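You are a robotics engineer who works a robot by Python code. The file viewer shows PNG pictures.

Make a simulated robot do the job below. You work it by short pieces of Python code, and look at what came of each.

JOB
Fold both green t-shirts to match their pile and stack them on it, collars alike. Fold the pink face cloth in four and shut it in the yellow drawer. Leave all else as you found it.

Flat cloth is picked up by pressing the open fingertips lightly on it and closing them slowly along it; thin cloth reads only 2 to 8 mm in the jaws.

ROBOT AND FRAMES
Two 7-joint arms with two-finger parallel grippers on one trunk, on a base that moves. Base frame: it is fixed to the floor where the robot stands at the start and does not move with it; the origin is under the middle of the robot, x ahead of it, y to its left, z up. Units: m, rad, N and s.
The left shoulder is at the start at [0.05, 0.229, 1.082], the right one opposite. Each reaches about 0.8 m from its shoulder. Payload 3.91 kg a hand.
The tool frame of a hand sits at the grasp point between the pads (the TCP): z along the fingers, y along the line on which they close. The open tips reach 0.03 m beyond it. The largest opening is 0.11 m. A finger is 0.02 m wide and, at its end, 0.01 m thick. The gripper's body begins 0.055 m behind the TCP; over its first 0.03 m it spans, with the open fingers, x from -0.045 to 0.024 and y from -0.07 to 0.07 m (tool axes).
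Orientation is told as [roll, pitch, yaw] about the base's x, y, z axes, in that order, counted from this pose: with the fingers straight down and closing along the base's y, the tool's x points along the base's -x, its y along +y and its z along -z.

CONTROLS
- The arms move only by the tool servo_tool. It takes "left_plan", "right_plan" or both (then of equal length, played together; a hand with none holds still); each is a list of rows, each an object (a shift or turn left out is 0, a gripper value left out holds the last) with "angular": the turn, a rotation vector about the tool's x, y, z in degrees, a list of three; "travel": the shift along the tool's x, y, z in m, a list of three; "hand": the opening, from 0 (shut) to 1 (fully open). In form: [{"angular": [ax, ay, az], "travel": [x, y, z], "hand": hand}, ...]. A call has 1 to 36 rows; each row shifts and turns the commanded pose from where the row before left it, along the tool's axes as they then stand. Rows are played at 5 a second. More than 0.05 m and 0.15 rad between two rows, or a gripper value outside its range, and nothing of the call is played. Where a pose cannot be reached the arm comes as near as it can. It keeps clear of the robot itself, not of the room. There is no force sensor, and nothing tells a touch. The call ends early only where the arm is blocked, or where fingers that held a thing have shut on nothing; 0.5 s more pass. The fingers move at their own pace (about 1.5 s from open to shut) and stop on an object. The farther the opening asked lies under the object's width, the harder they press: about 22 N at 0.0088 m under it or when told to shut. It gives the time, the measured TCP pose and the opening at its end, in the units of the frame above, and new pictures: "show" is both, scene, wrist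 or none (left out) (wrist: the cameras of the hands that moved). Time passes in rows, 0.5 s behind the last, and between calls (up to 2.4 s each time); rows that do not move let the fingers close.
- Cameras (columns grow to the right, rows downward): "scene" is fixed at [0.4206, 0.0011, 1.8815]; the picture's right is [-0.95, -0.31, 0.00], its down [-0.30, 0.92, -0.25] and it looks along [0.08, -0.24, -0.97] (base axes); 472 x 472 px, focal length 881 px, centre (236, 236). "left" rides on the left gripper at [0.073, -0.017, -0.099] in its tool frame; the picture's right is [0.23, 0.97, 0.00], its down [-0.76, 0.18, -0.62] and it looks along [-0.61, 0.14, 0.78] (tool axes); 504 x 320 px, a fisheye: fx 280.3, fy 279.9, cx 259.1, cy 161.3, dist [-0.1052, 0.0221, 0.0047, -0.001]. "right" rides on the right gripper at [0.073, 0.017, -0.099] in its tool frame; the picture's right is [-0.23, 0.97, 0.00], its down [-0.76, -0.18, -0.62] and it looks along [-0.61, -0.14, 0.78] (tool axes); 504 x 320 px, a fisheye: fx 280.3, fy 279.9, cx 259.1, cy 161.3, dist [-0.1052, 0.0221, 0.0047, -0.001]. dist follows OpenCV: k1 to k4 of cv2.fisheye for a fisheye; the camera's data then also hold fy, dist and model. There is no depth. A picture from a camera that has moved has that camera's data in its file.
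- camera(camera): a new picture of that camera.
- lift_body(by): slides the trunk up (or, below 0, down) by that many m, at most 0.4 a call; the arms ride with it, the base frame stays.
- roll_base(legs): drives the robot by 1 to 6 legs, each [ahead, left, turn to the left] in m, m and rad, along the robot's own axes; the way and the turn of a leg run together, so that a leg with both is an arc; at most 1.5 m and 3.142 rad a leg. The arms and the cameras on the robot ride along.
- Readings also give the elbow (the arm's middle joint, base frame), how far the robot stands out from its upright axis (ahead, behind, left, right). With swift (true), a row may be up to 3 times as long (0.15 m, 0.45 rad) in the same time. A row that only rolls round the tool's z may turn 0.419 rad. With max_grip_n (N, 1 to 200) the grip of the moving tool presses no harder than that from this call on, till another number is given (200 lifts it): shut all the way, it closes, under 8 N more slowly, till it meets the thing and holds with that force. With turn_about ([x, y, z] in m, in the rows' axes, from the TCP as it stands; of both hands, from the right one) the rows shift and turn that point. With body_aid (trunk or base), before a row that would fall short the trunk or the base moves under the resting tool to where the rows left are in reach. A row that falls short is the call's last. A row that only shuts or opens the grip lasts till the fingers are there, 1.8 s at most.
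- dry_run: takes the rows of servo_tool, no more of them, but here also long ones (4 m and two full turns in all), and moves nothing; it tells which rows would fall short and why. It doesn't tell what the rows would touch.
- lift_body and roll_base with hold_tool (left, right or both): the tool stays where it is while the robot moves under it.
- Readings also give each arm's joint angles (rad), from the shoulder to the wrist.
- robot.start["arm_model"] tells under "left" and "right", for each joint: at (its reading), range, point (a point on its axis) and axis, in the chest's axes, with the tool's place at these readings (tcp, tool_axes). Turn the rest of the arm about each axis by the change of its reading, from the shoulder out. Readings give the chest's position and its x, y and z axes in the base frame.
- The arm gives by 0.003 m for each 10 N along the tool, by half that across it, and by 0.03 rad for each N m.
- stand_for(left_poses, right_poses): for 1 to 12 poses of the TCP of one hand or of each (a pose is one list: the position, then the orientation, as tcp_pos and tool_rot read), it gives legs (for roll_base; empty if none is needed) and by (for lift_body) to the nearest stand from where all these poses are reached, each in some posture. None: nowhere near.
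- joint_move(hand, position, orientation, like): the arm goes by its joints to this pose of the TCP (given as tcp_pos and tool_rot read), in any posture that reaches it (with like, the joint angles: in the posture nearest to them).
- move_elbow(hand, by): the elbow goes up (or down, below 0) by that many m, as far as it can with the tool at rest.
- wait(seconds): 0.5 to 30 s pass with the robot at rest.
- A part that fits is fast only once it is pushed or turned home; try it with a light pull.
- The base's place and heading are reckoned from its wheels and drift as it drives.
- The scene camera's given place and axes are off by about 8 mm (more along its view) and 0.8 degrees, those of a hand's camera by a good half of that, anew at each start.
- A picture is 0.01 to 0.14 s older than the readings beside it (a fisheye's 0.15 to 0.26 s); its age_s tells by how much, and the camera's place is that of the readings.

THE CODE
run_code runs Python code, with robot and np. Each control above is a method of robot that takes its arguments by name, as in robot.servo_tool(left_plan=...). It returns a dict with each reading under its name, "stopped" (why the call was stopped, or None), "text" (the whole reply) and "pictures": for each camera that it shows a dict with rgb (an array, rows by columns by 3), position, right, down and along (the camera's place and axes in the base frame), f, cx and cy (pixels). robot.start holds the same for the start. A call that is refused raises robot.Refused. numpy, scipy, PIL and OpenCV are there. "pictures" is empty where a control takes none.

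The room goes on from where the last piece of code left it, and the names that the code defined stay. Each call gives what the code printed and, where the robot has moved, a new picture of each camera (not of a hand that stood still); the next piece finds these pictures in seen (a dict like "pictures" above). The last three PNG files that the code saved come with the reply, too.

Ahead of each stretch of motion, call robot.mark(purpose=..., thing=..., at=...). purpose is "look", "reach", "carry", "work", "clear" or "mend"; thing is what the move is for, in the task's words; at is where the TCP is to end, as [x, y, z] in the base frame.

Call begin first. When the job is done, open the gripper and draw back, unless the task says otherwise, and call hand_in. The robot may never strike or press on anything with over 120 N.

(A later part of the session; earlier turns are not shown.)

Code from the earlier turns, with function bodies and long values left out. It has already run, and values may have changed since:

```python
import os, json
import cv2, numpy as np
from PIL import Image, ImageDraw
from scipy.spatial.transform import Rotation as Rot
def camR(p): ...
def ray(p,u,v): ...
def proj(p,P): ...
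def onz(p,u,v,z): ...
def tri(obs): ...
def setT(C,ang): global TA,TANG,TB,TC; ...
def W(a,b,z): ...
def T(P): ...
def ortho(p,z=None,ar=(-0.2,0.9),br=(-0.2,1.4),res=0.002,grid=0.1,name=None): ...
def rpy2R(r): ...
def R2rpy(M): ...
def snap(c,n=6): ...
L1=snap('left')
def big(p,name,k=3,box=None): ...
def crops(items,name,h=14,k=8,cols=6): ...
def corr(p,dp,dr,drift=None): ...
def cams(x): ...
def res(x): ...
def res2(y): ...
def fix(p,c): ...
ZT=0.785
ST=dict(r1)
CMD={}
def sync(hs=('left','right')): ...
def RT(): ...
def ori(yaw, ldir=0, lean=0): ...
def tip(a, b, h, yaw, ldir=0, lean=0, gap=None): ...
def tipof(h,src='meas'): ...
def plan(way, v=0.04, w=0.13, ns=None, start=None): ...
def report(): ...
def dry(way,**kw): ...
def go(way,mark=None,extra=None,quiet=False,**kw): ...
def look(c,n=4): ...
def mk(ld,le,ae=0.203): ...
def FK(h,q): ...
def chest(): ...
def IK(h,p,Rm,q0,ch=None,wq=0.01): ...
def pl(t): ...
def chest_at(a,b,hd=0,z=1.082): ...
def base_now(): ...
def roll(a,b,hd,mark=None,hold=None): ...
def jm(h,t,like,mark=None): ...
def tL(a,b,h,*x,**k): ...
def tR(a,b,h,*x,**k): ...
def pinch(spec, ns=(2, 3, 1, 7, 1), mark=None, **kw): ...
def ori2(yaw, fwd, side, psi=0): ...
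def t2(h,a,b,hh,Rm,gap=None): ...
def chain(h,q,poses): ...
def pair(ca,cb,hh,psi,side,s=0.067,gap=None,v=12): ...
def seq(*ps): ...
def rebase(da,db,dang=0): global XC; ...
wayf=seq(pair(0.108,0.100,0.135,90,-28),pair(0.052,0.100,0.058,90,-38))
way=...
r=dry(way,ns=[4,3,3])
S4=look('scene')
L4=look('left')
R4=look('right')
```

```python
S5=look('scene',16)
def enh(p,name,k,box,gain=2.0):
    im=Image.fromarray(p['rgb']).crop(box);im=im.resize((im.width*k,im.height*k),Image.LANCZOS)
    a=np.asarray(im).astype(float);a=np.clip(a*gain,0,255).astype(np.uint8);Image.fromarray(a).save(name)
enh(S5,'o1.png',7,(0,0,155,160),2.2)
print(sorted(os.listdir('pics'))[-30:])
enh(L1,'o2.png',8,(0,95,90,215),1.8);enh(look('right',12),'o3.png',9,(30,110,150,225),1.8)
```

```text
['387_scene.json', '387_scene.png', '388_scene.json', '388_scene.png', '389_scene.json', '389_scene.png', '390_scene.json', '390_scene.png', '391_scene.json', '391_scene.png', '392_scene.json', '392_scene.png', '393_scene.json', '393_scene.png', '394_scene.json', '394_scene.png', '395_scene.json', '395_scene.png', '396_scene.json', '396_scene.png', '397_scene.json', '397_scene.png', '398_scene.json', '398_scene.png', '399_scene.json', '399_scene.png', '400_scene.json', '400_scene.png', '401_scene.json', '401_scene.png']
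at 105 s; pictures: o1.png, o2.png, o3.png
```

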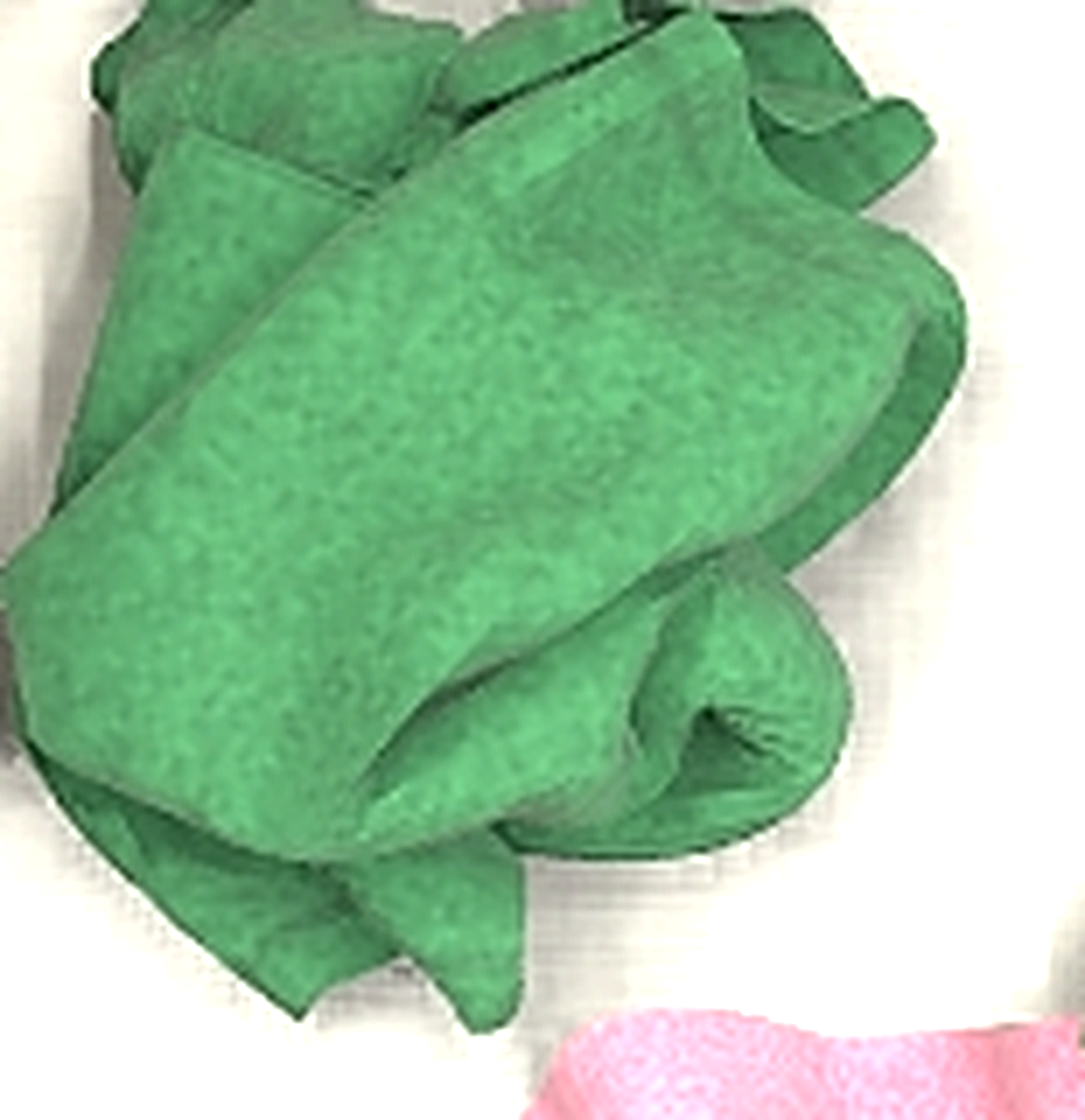

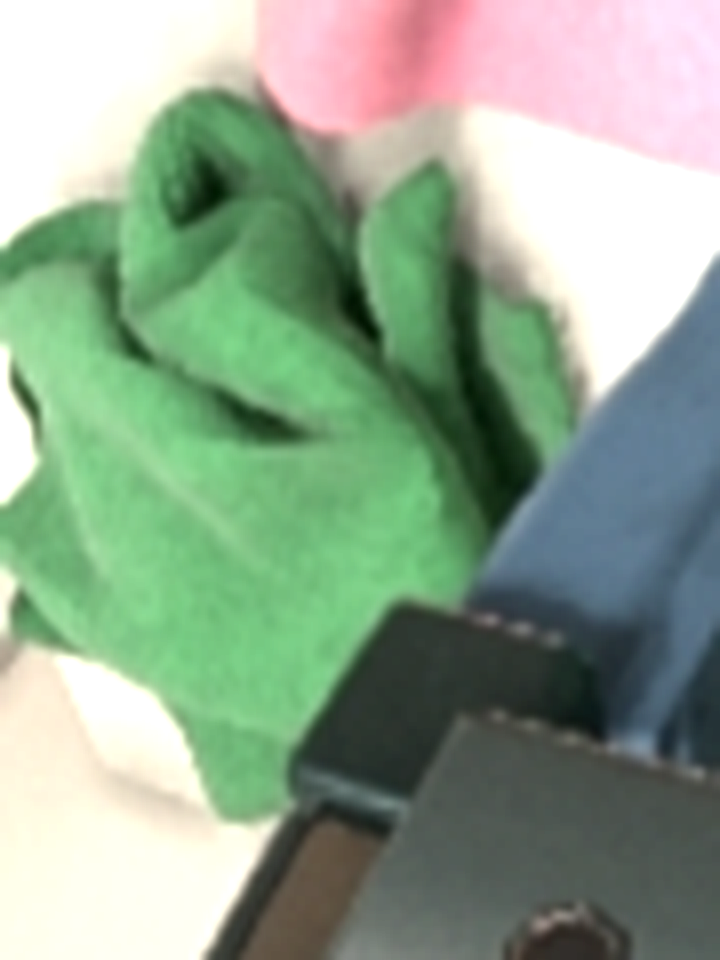

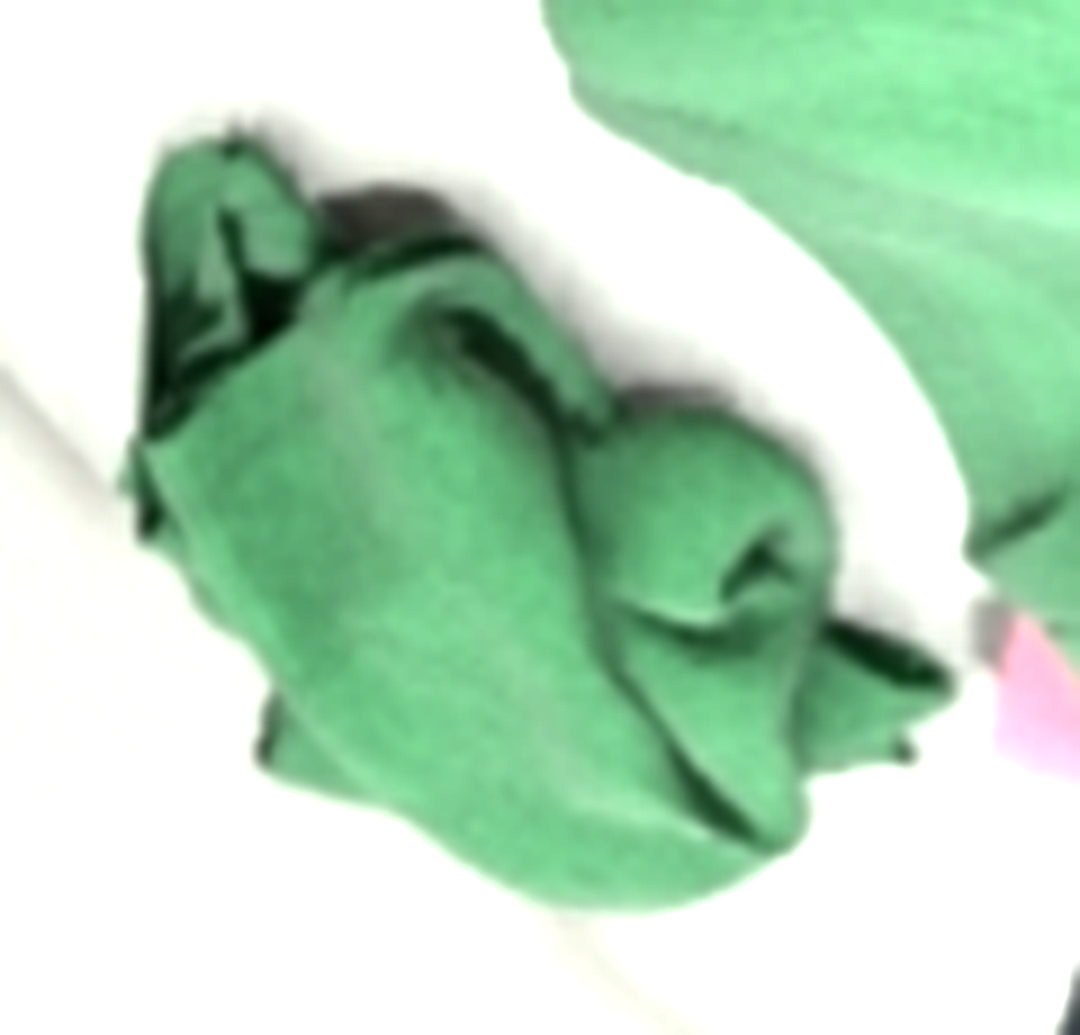

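```python
roll(-0.225,0.33,0,mark=('reach','crumpled green t-shirt',W(0.42,0.1,ZT+0.18)))
way={'right':[tR(0.40,0.12,0.155,70,0,4,gap=0.07)]}
r=dry(way)
if 'every row' in r['text']:
    go(way)
R5=look('right',8);L5=look('left',8);S5=look('scene',8)
enh(R5,'o1.png',3,(0,0,504,260),1.4);enh(L5,'o2.png',2,(0,0,504,260),1.4)
ortho(R5,z=ZT+0.05,ar=(0.15,0.6),br=(-0.05,0.4),res=0.0005,grid=0.05,name='o3.png')
```

```text
left tip [0.1461 0.3877 0.1496] cmd [0.1461 0.3877 0.1496] roterr 0.000 gap 0.05 q [2.232, 0.538, -2.061, 2.091, 1.981, -0.995, -0.222] elb [0.04 0.71 1.24]
right tip [0.1464 0.1874 0.1435] cmd [0.1464 0.1874 0.1435] roterr 0.000 gap 0.05 q [1.607, 0.935, -1.391, 2.176, 1.698, -1.506, -0.335] elb [ 0.02 -0.13  1.09]
t 107.1 stopped None base [-0.2313  0.3328] 0.1 chest z 1.0818
7 rows: every row is in reach
7 rows
left tip [0.1458 0.3872 0.1498] cmd [0.1461 0.3877 0.1496] roterr 0.003 gap 0.05 q [2.234, 0.538, -2.061, 2.091, 1.981, -0.995, -0.222] elb [0.04 0.71 1.24]
right tip [0.3999 0.1193 0.1481] cmd [0.4   0.12  0.148] roterr 0.008 gap 0.0699 q [1.663, 0.391, -1.491, 0.846, 1.534, -1.655, -0.764] elb [0.11 0.   1.11]
t 108.9 stopped None base [-0.2315  0.3325] 0.1 chest z 1.0817
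at 109 s; pictures: scene, right, left, o1.png, o2.png, o3.png
```

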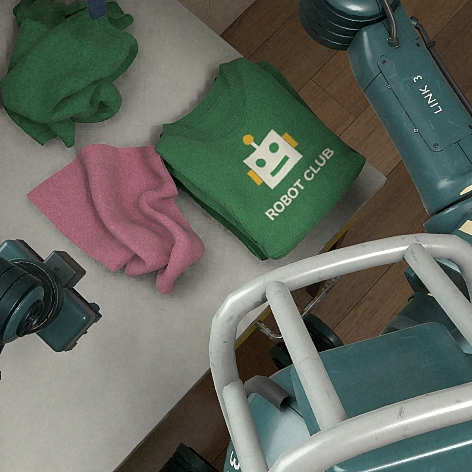

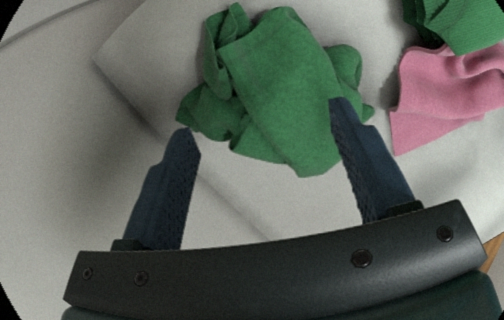

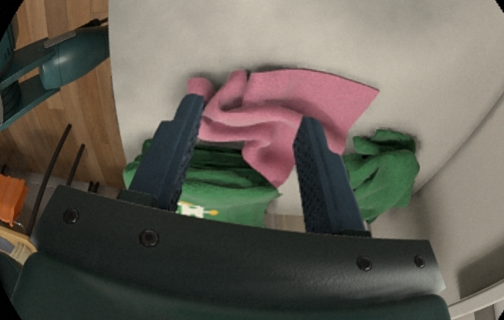

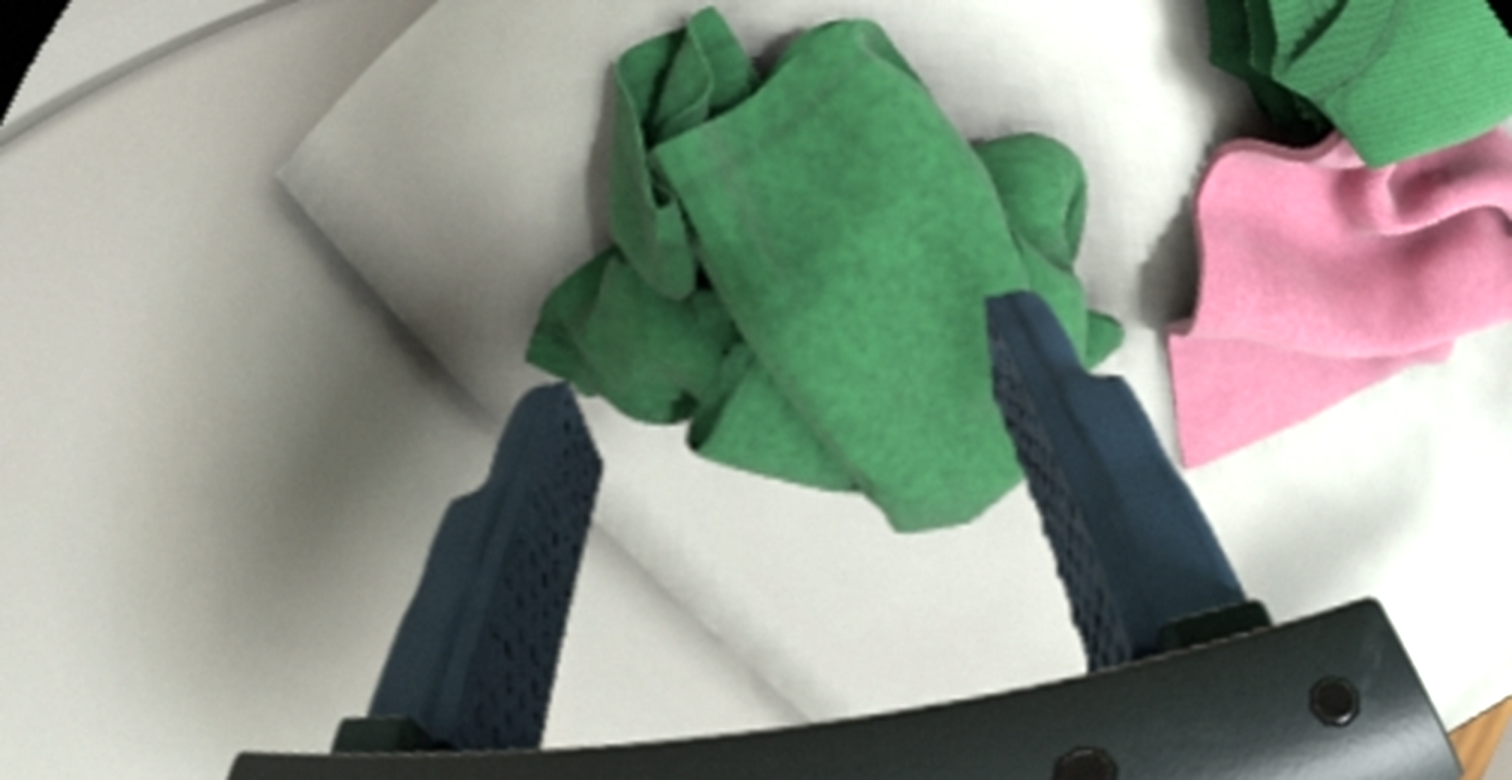

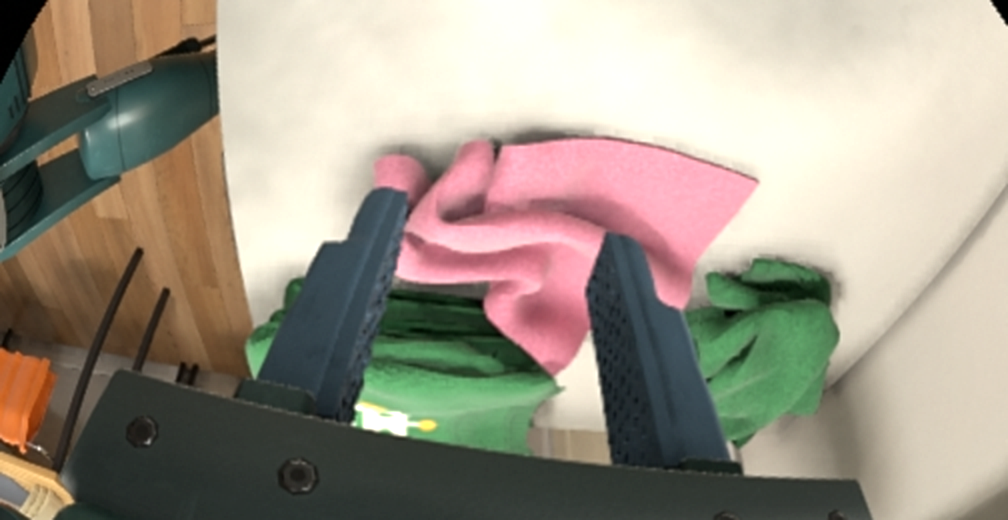

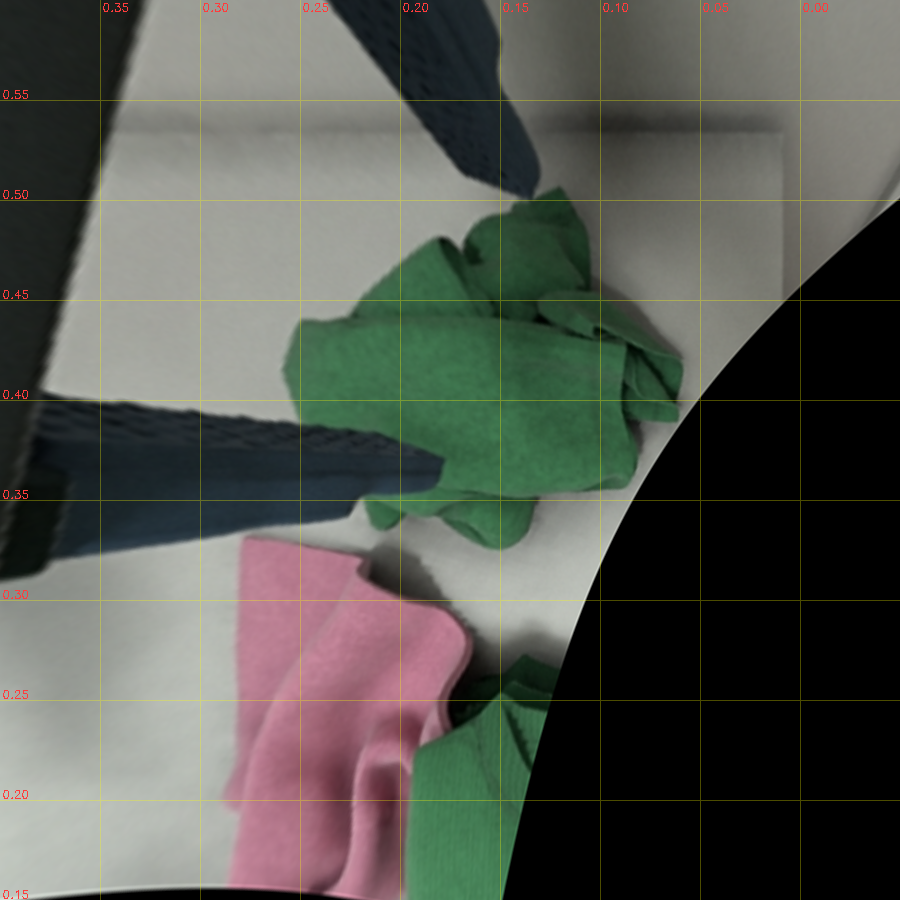

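```python
def TT(X): return (T(X)-[0,0,ZT]).round(3)
print('drift', TT(onz(S5,26,195,ZT+0.002)), TT(onz(R5,395,156,ZT+0.002)), TT(onz(L5,379.5,90,ZT+0.002)))
for n,ob in {'corner':[(S5,100.5,1.5),(R5,217,50)],'tipA':[(S5,132,18),(R5,237,3)],'tipB':[(S5,115,2),(R5,205,21)],'c2':[(S5,26,18),(R5,229,147)],'far':[(S5,13,10),(R5,176,119)],'leftbend':[(S5,0.5,83),(R5,299,176)],'rbend':[(S5,130,42),(R5,278,8)]}.items():
    X,e=tri(ob);print(n,TT(X),e)
enh(R5,'o1.png',10,(185,0,300,110),1.6)
```

```text
drift [0.326 0.335 0.002] [0.327 0.328 0.002] [0.325 0.34  0.002]
corner [0.427 0.088 0.051] [0.0, 0.0]
tipA [0.397 0.064 0.013] [0.0009, 0.0009]
tipB [0.434 0.062 0.008] [0.0006, 0.0006]
c2 [0.477 0.172 0.058] [0.001, 0.001]
far [ 0.569  0.151 -0.05 ] [0.0053, 0.0053]
leftbend [0.443 0.255 0.043] [0.0008, 0.0008]
rbend [0.371 0.091 0.016] [0.0037, 0.0037]
at 109 s; pictures: o1.png
```

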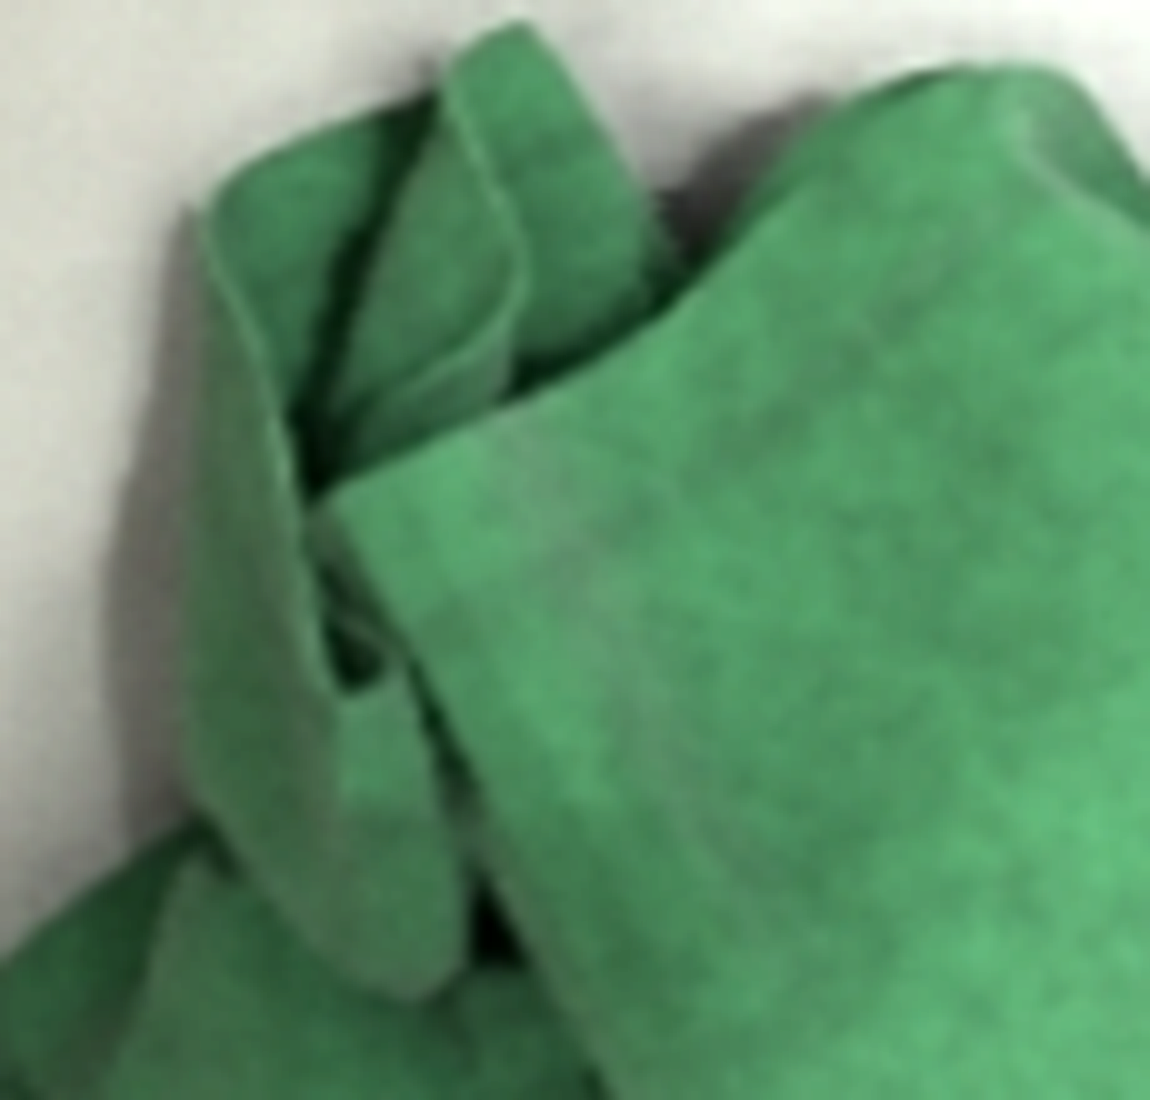

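```python
Rg=ori(-35,55,62);ax=RT().T@Rg[:,2];print(ax,RT().T@Rg[:,1],RT().T@Rg[:,0])
G=np.array([0.424,0.107,0.047]);pre=G-0.05*ax
way={'right':[tR(0.39,0.075,0.125,15,55,35,gap=0.045),t2('right',*pre,Rg,gap=0.032)]}
r=dry(way,w=0.145)
if 'every row' in r['text']:
    go(way,w=0.145,mark=('reach','hem corner of the crumpled green t-shirt'))
    R6=look('right',8);S6=look('scene',8);enh(R6,'o1.png',3,(0,0,504,260),1.4);enh(S6,'o2.png',4,(0,0,260,200),1.6)
    print(proj(R6,W(0.427,0.088,ZT+0.051)))
```

```text
[ 0.5064  0.7233 -0.4695] [0.2693 0.3846 0.8829] [-0.8192  0.5736 -0.    ]
15 rows: every row is in reach
15 rows
left tip [0.1458 0.3873 0.1499] cmd [0.1461 0.3877 0.1496] roterr 0.003 gap 0.05 q [2.234, 0.538, -2.061, 2.091, 1.981, -0.995, -0.222] elb [0.04 0.71 1.24]
right tip [0.3986 0.07   0.0639] cmd [0.3987 0.0708 0.0635] roterr 0.004 gap 0.0308 q [1.033, 0.941, -1.121, 1.216, 2.265, -0.796, 0.36] elb [-0.01 -0.14  0.99]
t 112.6 stopped None base [-0.2315  0.3325] 0.1 chest z 1.0817
[266.6809 113.4032]
at 113 s; pictures: scene, right, o1.png, o2.png
```

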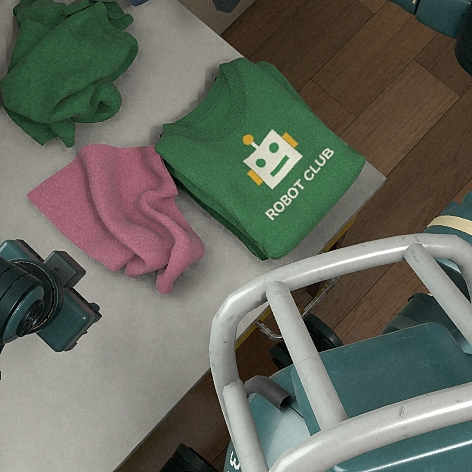

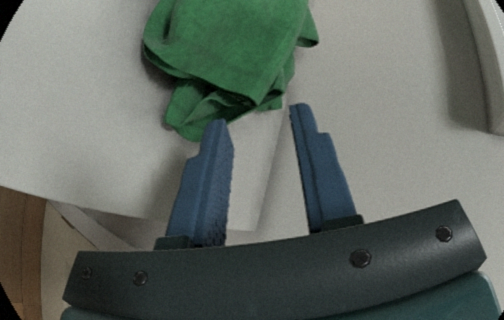

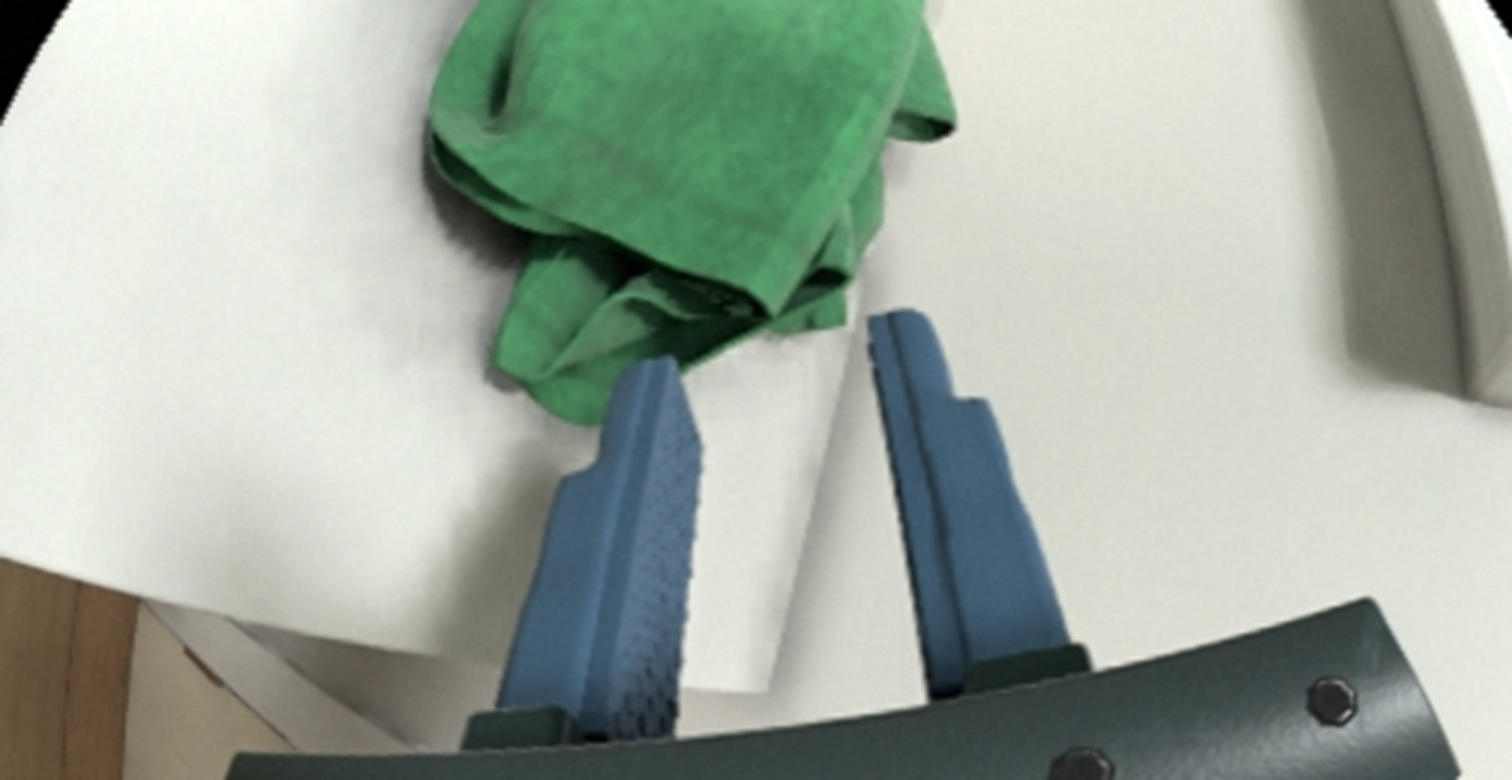

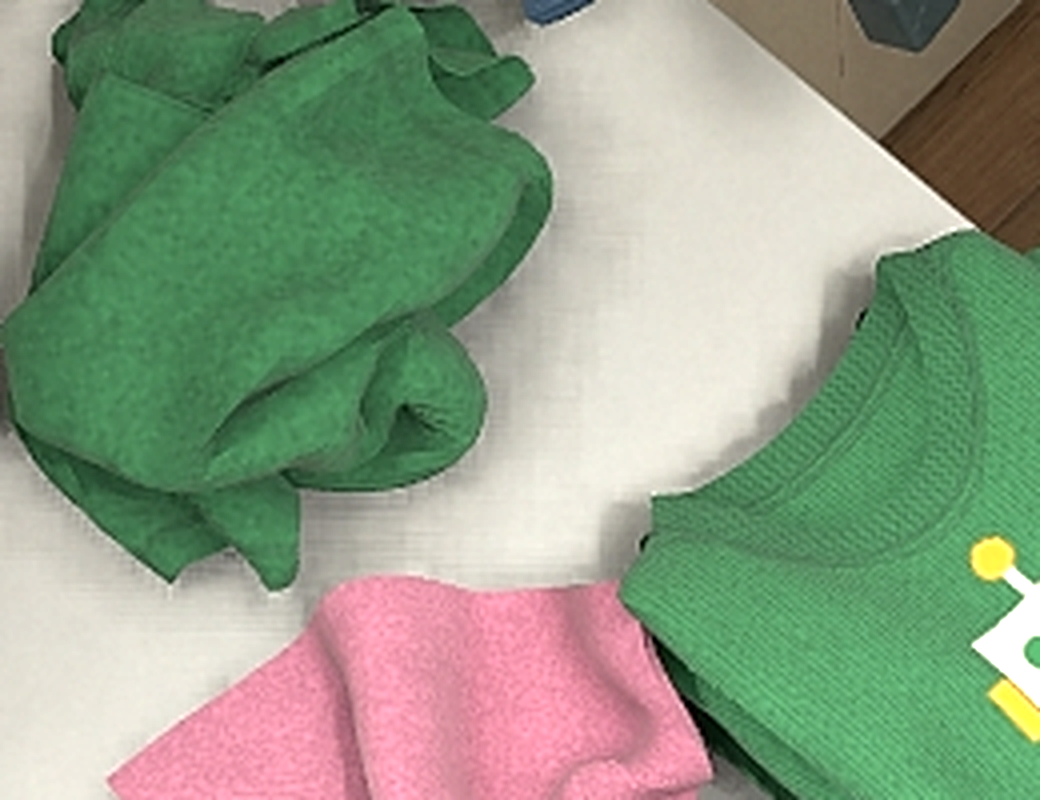

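```python
X,e=tri([(R5,217,50),(R6,257,105.5)]);print(TT(X),e)
p,Rm=np.array(ST['right_tcp_pos']),rpy2R(ST['right_tool_rot']);print('corner in tool',Rm.T@(X-p))
for n,ob in {'sleeveTop':[(R5,236,27),(R6,214,99)],'tipA':[(R5,237,3),(R6,166,122)],'tipB':[(R5,205,21),(R6,198,141)],'c2':[(R5,229,147),(R6,318,43)]}.items():
    Y,e=tri(ob);print(n,TT(Y),e,Rm.T@(Y-p))
for u,v in [(215,118.5),(224,118.5),(234,148),(290,106),(300,103)]:
    o,d=ray(R6,u,v);o=Rm.T@(o-p);d=Rm.T@d;print(o+d*(0.03-o[2])/d[2])
```

```text
[0.43  0.092 0.041] [0.0028, 0.0028]
corner in tool [-0.013  -0.0036  0.0721]
sleeveTop [0.408 0.086 0.021] [0.003, 0.003] [ 0.0013 -0.029   0.0661]
tipA [ 0.4    0.066 -0.009] [0.0018, 0.0018] [-0.0031 -0.0657  0.0622]
tipB [ 0.438  0.064 -0.01 ] [0.0024, 0.0024] [-0.0357 -0.0566  0.0802]
c2 [0.473 0.176 0.059] [0.0047, 0.0047] [0.0001 0.0556 0.1471]
[ 0.0088 -0.0206  0.03  ]
[ 0.0076 -0.016   0.03  ]
[-0.0119 -0.0162  0.03  ]
[0.0071 0.0187 0.03  ]
[0.0077 0.024  0.03  ]
at 113 s; pictures: none, as the robot has not moved
```

```python
def rel(h,d,gap=None,rot=None):
    p,Rm,g=CMD[h];return (p+Rm@np.array(d,float),Rm if rot is None else Rm@Rot.from_rotvec(np.radians(rot)).as_matrix(),None if gap is None else gap/0.11)
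go({'right':[rel('right',[0.001,0,0.048],gap=0.035)]},ns=[4])
R7=look('right',6);enh(R7,'o1.png',5,(140,0,380,220),1.5)
```

```text
4 rows
left tip [0.1459 0.3874 0.1498] cmd [0.1461 0.3877 0.1496] roterr 0.003 gap 0.05 q [2.234, 0.538, -2.061, 2.091, 1.981, -0.995, -0.222] elb [0.04 0.71 1.24]
right tip [0.4217 0.1062 0.0408] cmd [0.4222 0.1061 0.0409] roterr 0.002 gap 0.034 q [1.04, 0.808, -1.138, 1.117, 2.218, -0.763, 0.36] elb [ 0.02 -0.11  0.97]
t 113.8 stopped None base [-0.2315  0.3325] 0.1 chest z 1.0817
at 114 s; pictures: scene, right, o1.png
```

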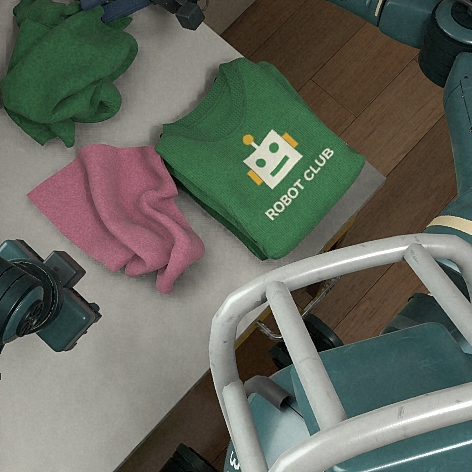

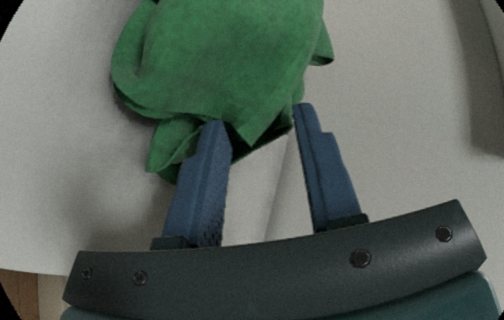

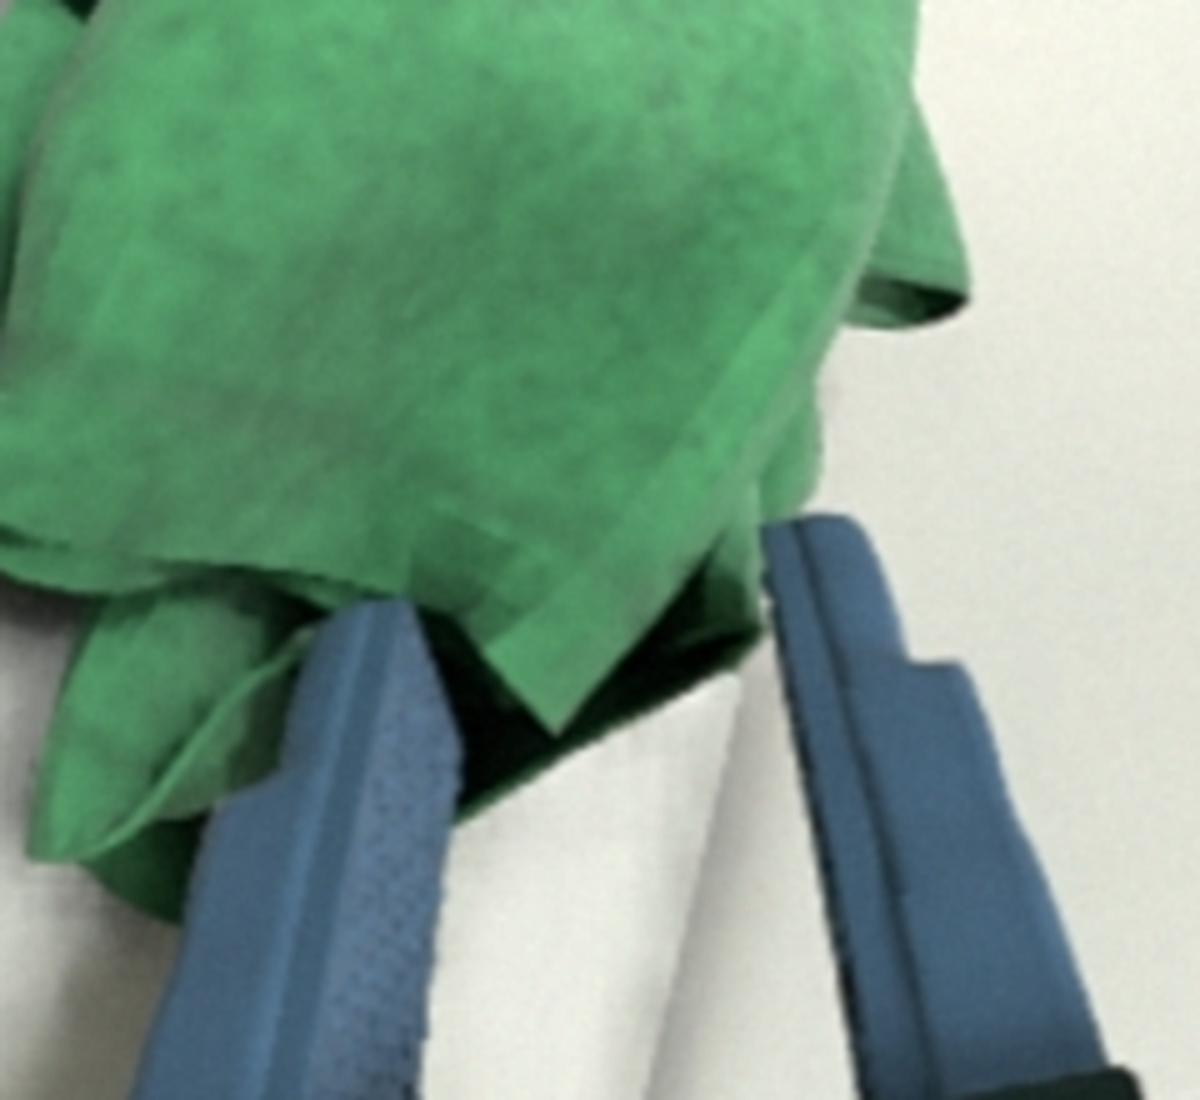

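```python
def intool(h,X): return (rpy2R(ST[h+'_tool_rot']).T@(X-np.array(ST[h+'_tcp_pos']))).round(4)
X,e=tri([(R6,257,105.5),(R7,251.2,147.2)]);print(TT(X),e,intool('right',X))
S7=look('scene',6);enh(S7,'o2.png',7,(60,0,220,100),1.6)
```

```text
[0.432 0.096 0.037] [0.0021, 0.0021] [-0.0141 -0.0049  0.0293]
at 114 s; pictures: o2.png
```

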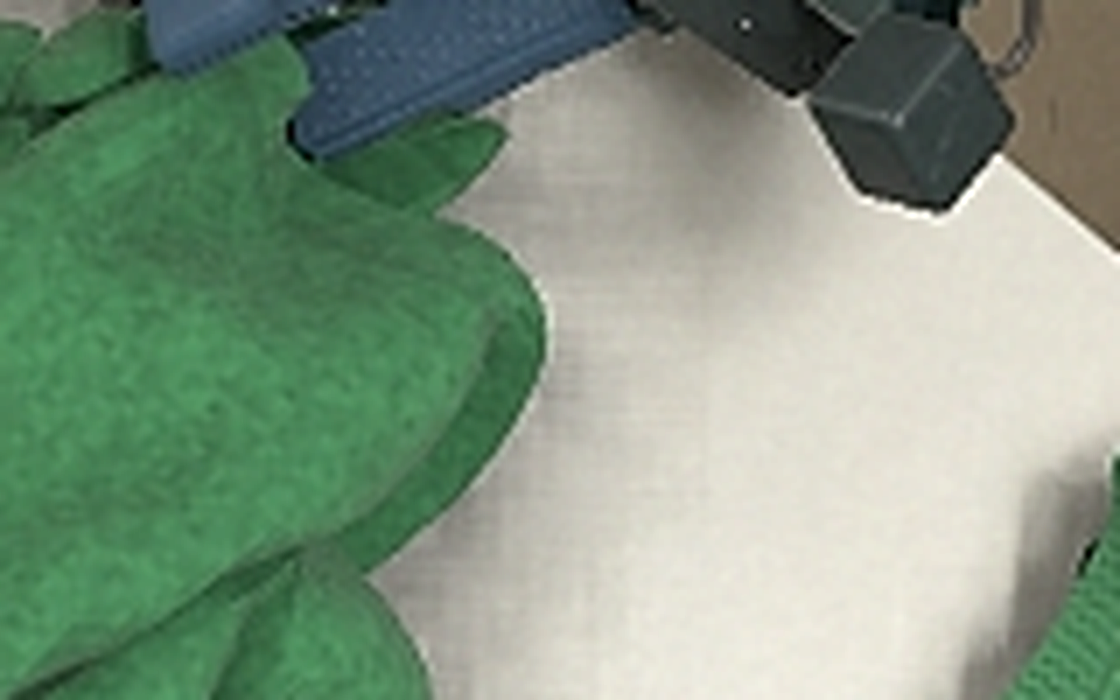

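```python
t=rel('right',[-0.004,0.0,0.019])
go({'right':[t,(t[0],t[1],0),(None,None,0)]},ns=[3,4,1])
R7=look('right',6);enh(R7,'o1.png',5,(140,0,380,220),1.5)
```

```text
8 rows
left tip [0.1458 0.3873 0.1498] cmd [0.1461 0.3877 0.1496] roterr 0.000 gap 0.05 q [2.234, 0.538, -2.061, 2.091, 1.981, -0.995, -0.222] elb [0.04 0.71 1.24]
right tip [0.4348 0.1167 0.0321] cmd [0.4351 0.1176 0.032 ] roterr 0.003 gap 0.0041 q [1.047, 0.74, -1.133, 1.03, 2.211, -0.775, 0.332] elb [ 0.03 -0.09  0.97]
t 116.6 stopped None base [-0.2315  0.3325] 0.1 chest z 1.0817
at 117 s; pictures: scene, right, o1.png
```

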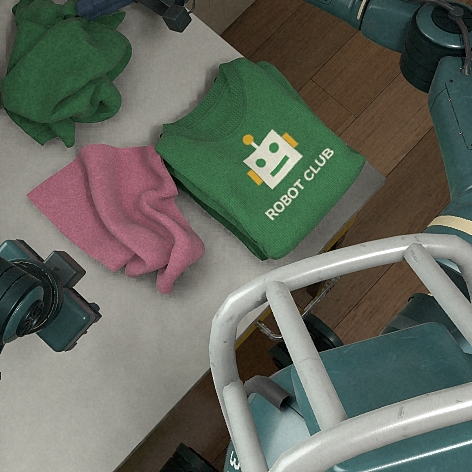

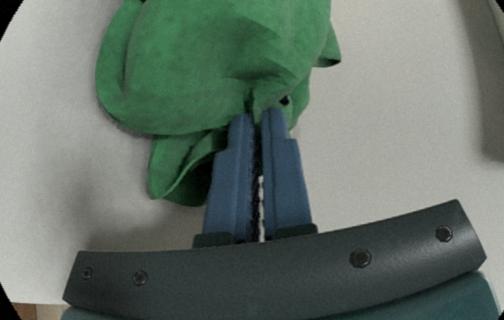

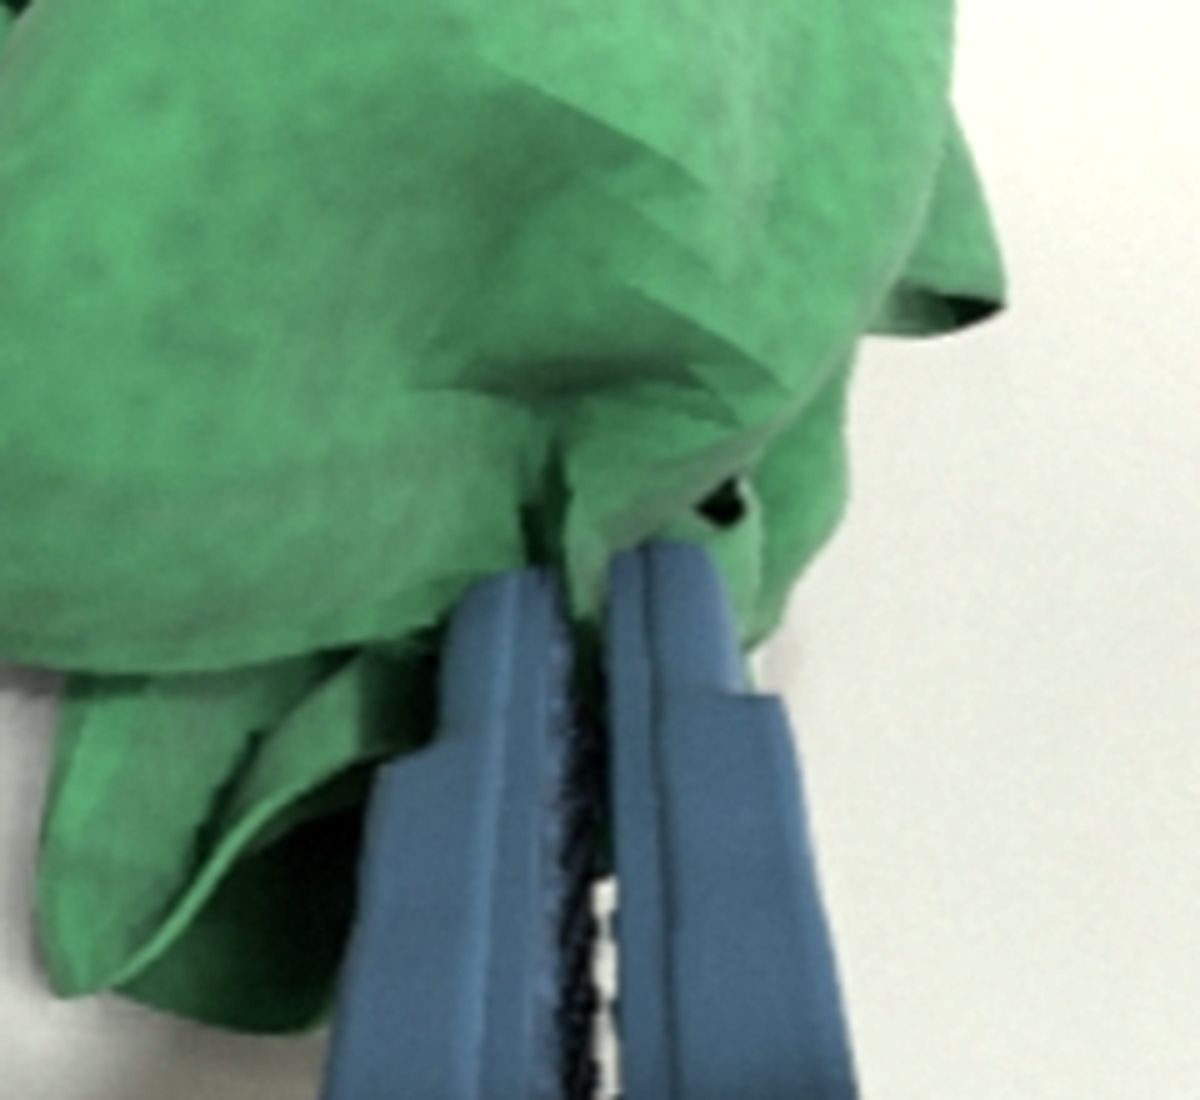

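```python
way={'right':[tR(0.43,0.13,0.11,-35,55,58),tR(0.41,0.19,0.24,-25,55,48)]}
r=dry(way,v=0.03)
if 'every row' in r['text']:
    go(way,v=0.03,mark=('work','shake out the crumpled green t-shirt'))
    R7=look('right',6);L7=look('left',6);S7=look('scene',6);enh(R7,'o1.png',2,(0,0,504,260),1.4);enh(L7,'o2.png',5,(280,80,504,260),1.4);enh(S7,'o3.png',5,(0,0,200,180),1.8)
```

```text
8 rows: every row is in reach
8 rows
left tip [0.1457 0.3872 0.1497] cmd [0.1461 0.3877 0.1496] roterr 0.002 gap 0.05 q [2.232, 0.538, -2.061, 2.091, 1.981, -0.993, -0.222] elb [0.04 0.71 1.24]
right tip [0.4097 0.1894 0.2338] cmd [0.41  0.19  0.233] roterr 0.005 gap 0.0041 q [1.611, 0.731, -1.361, 1.312, 1.869, -1.03, 0.962] elb [ 0.06 -0.09  1.1 ]
t 118.8 stopped None base [-0.2315  0.3325] 0.1 chest z 1.0821
at 119 s; pictures: scene, right, o1.png, o2.png, o3.png
```

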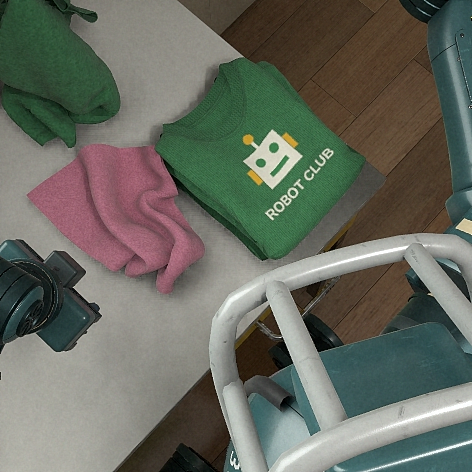

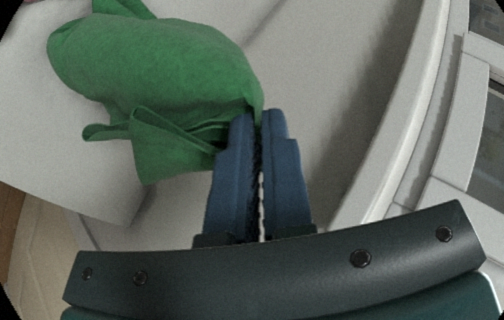

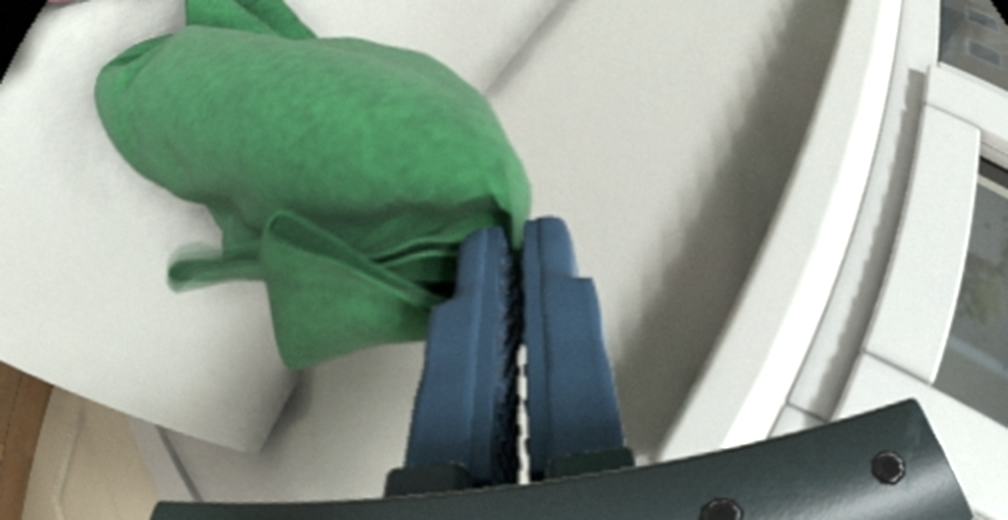

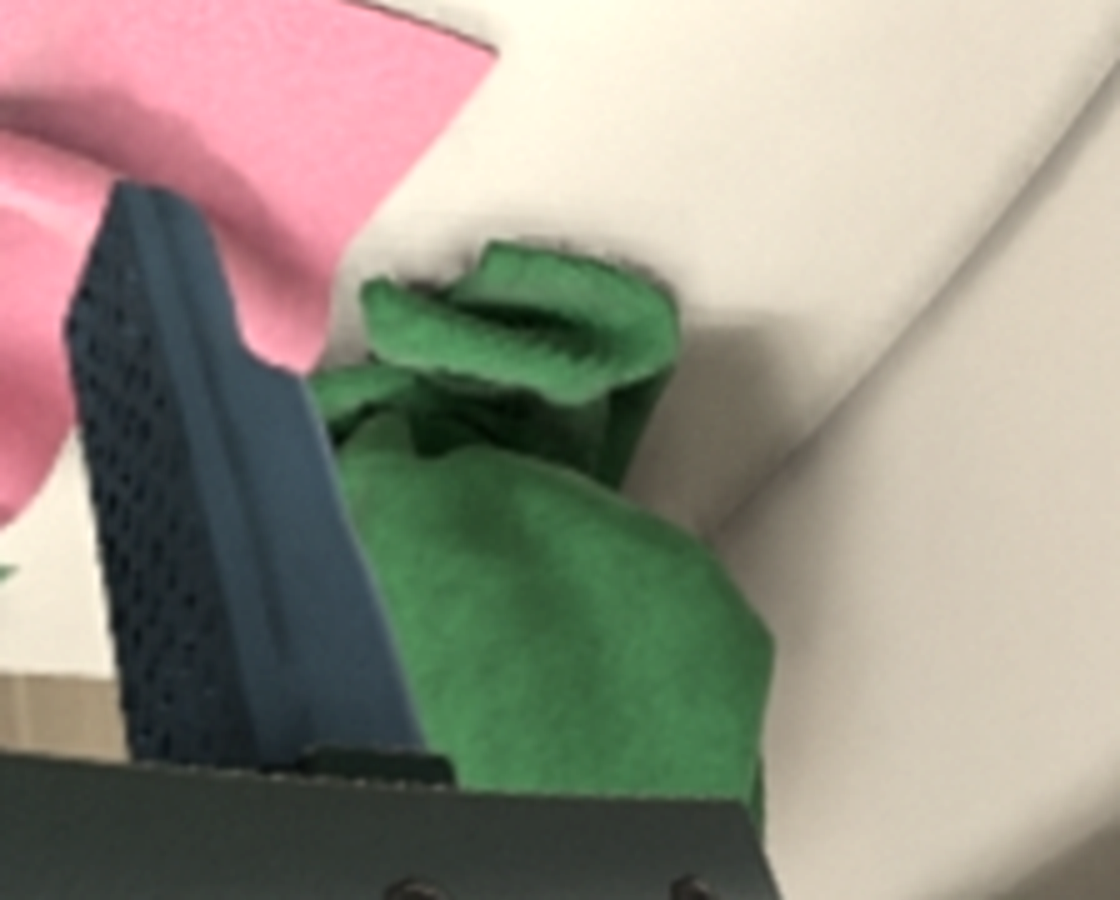

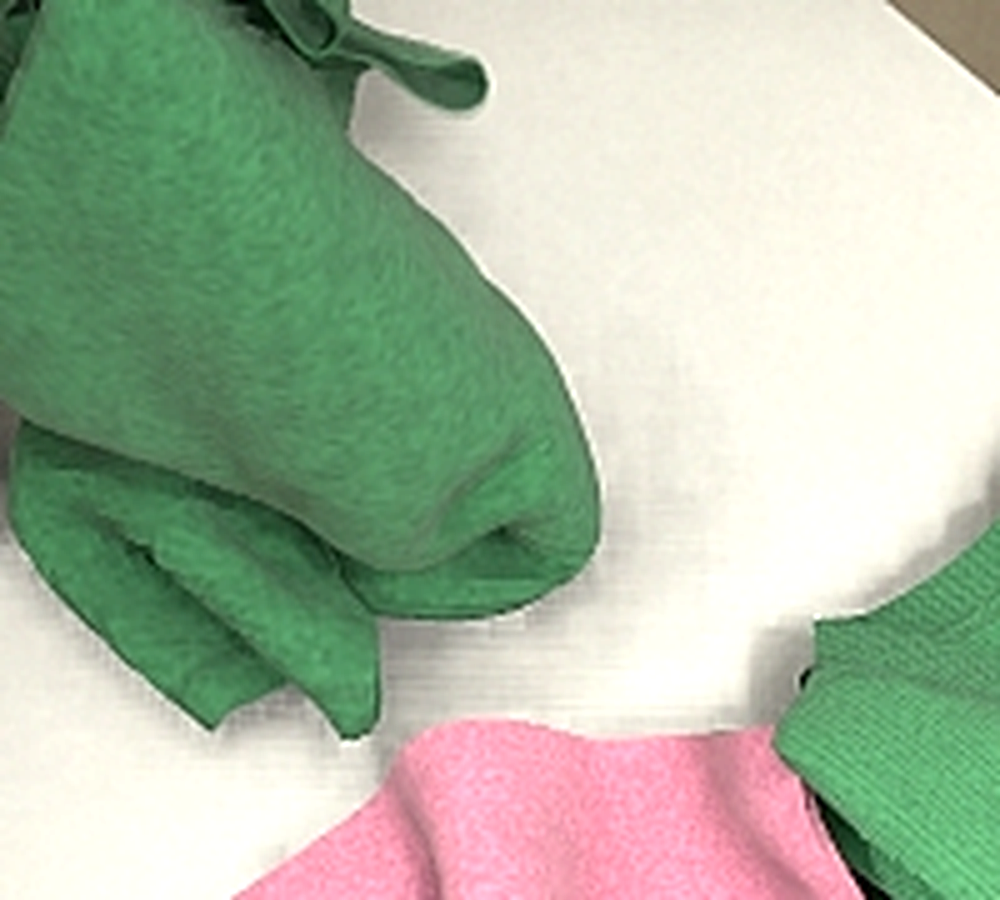

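```python
way={'right':[tR(0.40,0.23,0.44,-20,55,60),tR(0.37,0.32,0.60,-15,55,70),tR(0.30,0.44,0.62,-15,55,72)],
'left':[tL(0.18,0.55,0.22,-86,-80,22),tL(0.22,0.68,0.29,-82,-80,48),tL(0.25,0.73,0.32,-80,-80,65,gap=0.09)]}
r=dry(way,v=0.035)
if 'every row' in r['text']:
    go(way,v=0.035,mark=('work','shake out the crumpled green t-shirt'))
    R7=look('right',6);L7=look('left',6);S7=look('scene',6);enh(R7,'o1.png',2,(0,0,504,260),1.4);enh(L7,'o2.png',4,(120,0,400,260),1.6)
```

```text
17 rows: every row is in reach
17 rows
left tip [0.2499 0.7298 0.3206] cmd [0.25 0.73 0.32] roterr 0.004 gap 0.0899 q [2.077, 1.213, -1.915, 1.026, 2.796, -1.684, -1.401] elb [-0.07  0.85  1.14]
right tip [0.3    0.4396 0.6134] cmd [0.3   0.44  0.613] roterr 0.005 gap 0.0038 q [2.231, 0.169, -1.251, 1.011, 1.836, -0.983, 1.361] elb [0.06 0.07 1.28]
t 124.5 stopped None base [-0.2315  0.3325] 0.1 chest z 1.081
at 125 s; pictures: scene, right, left, o1.png, o2.png
```

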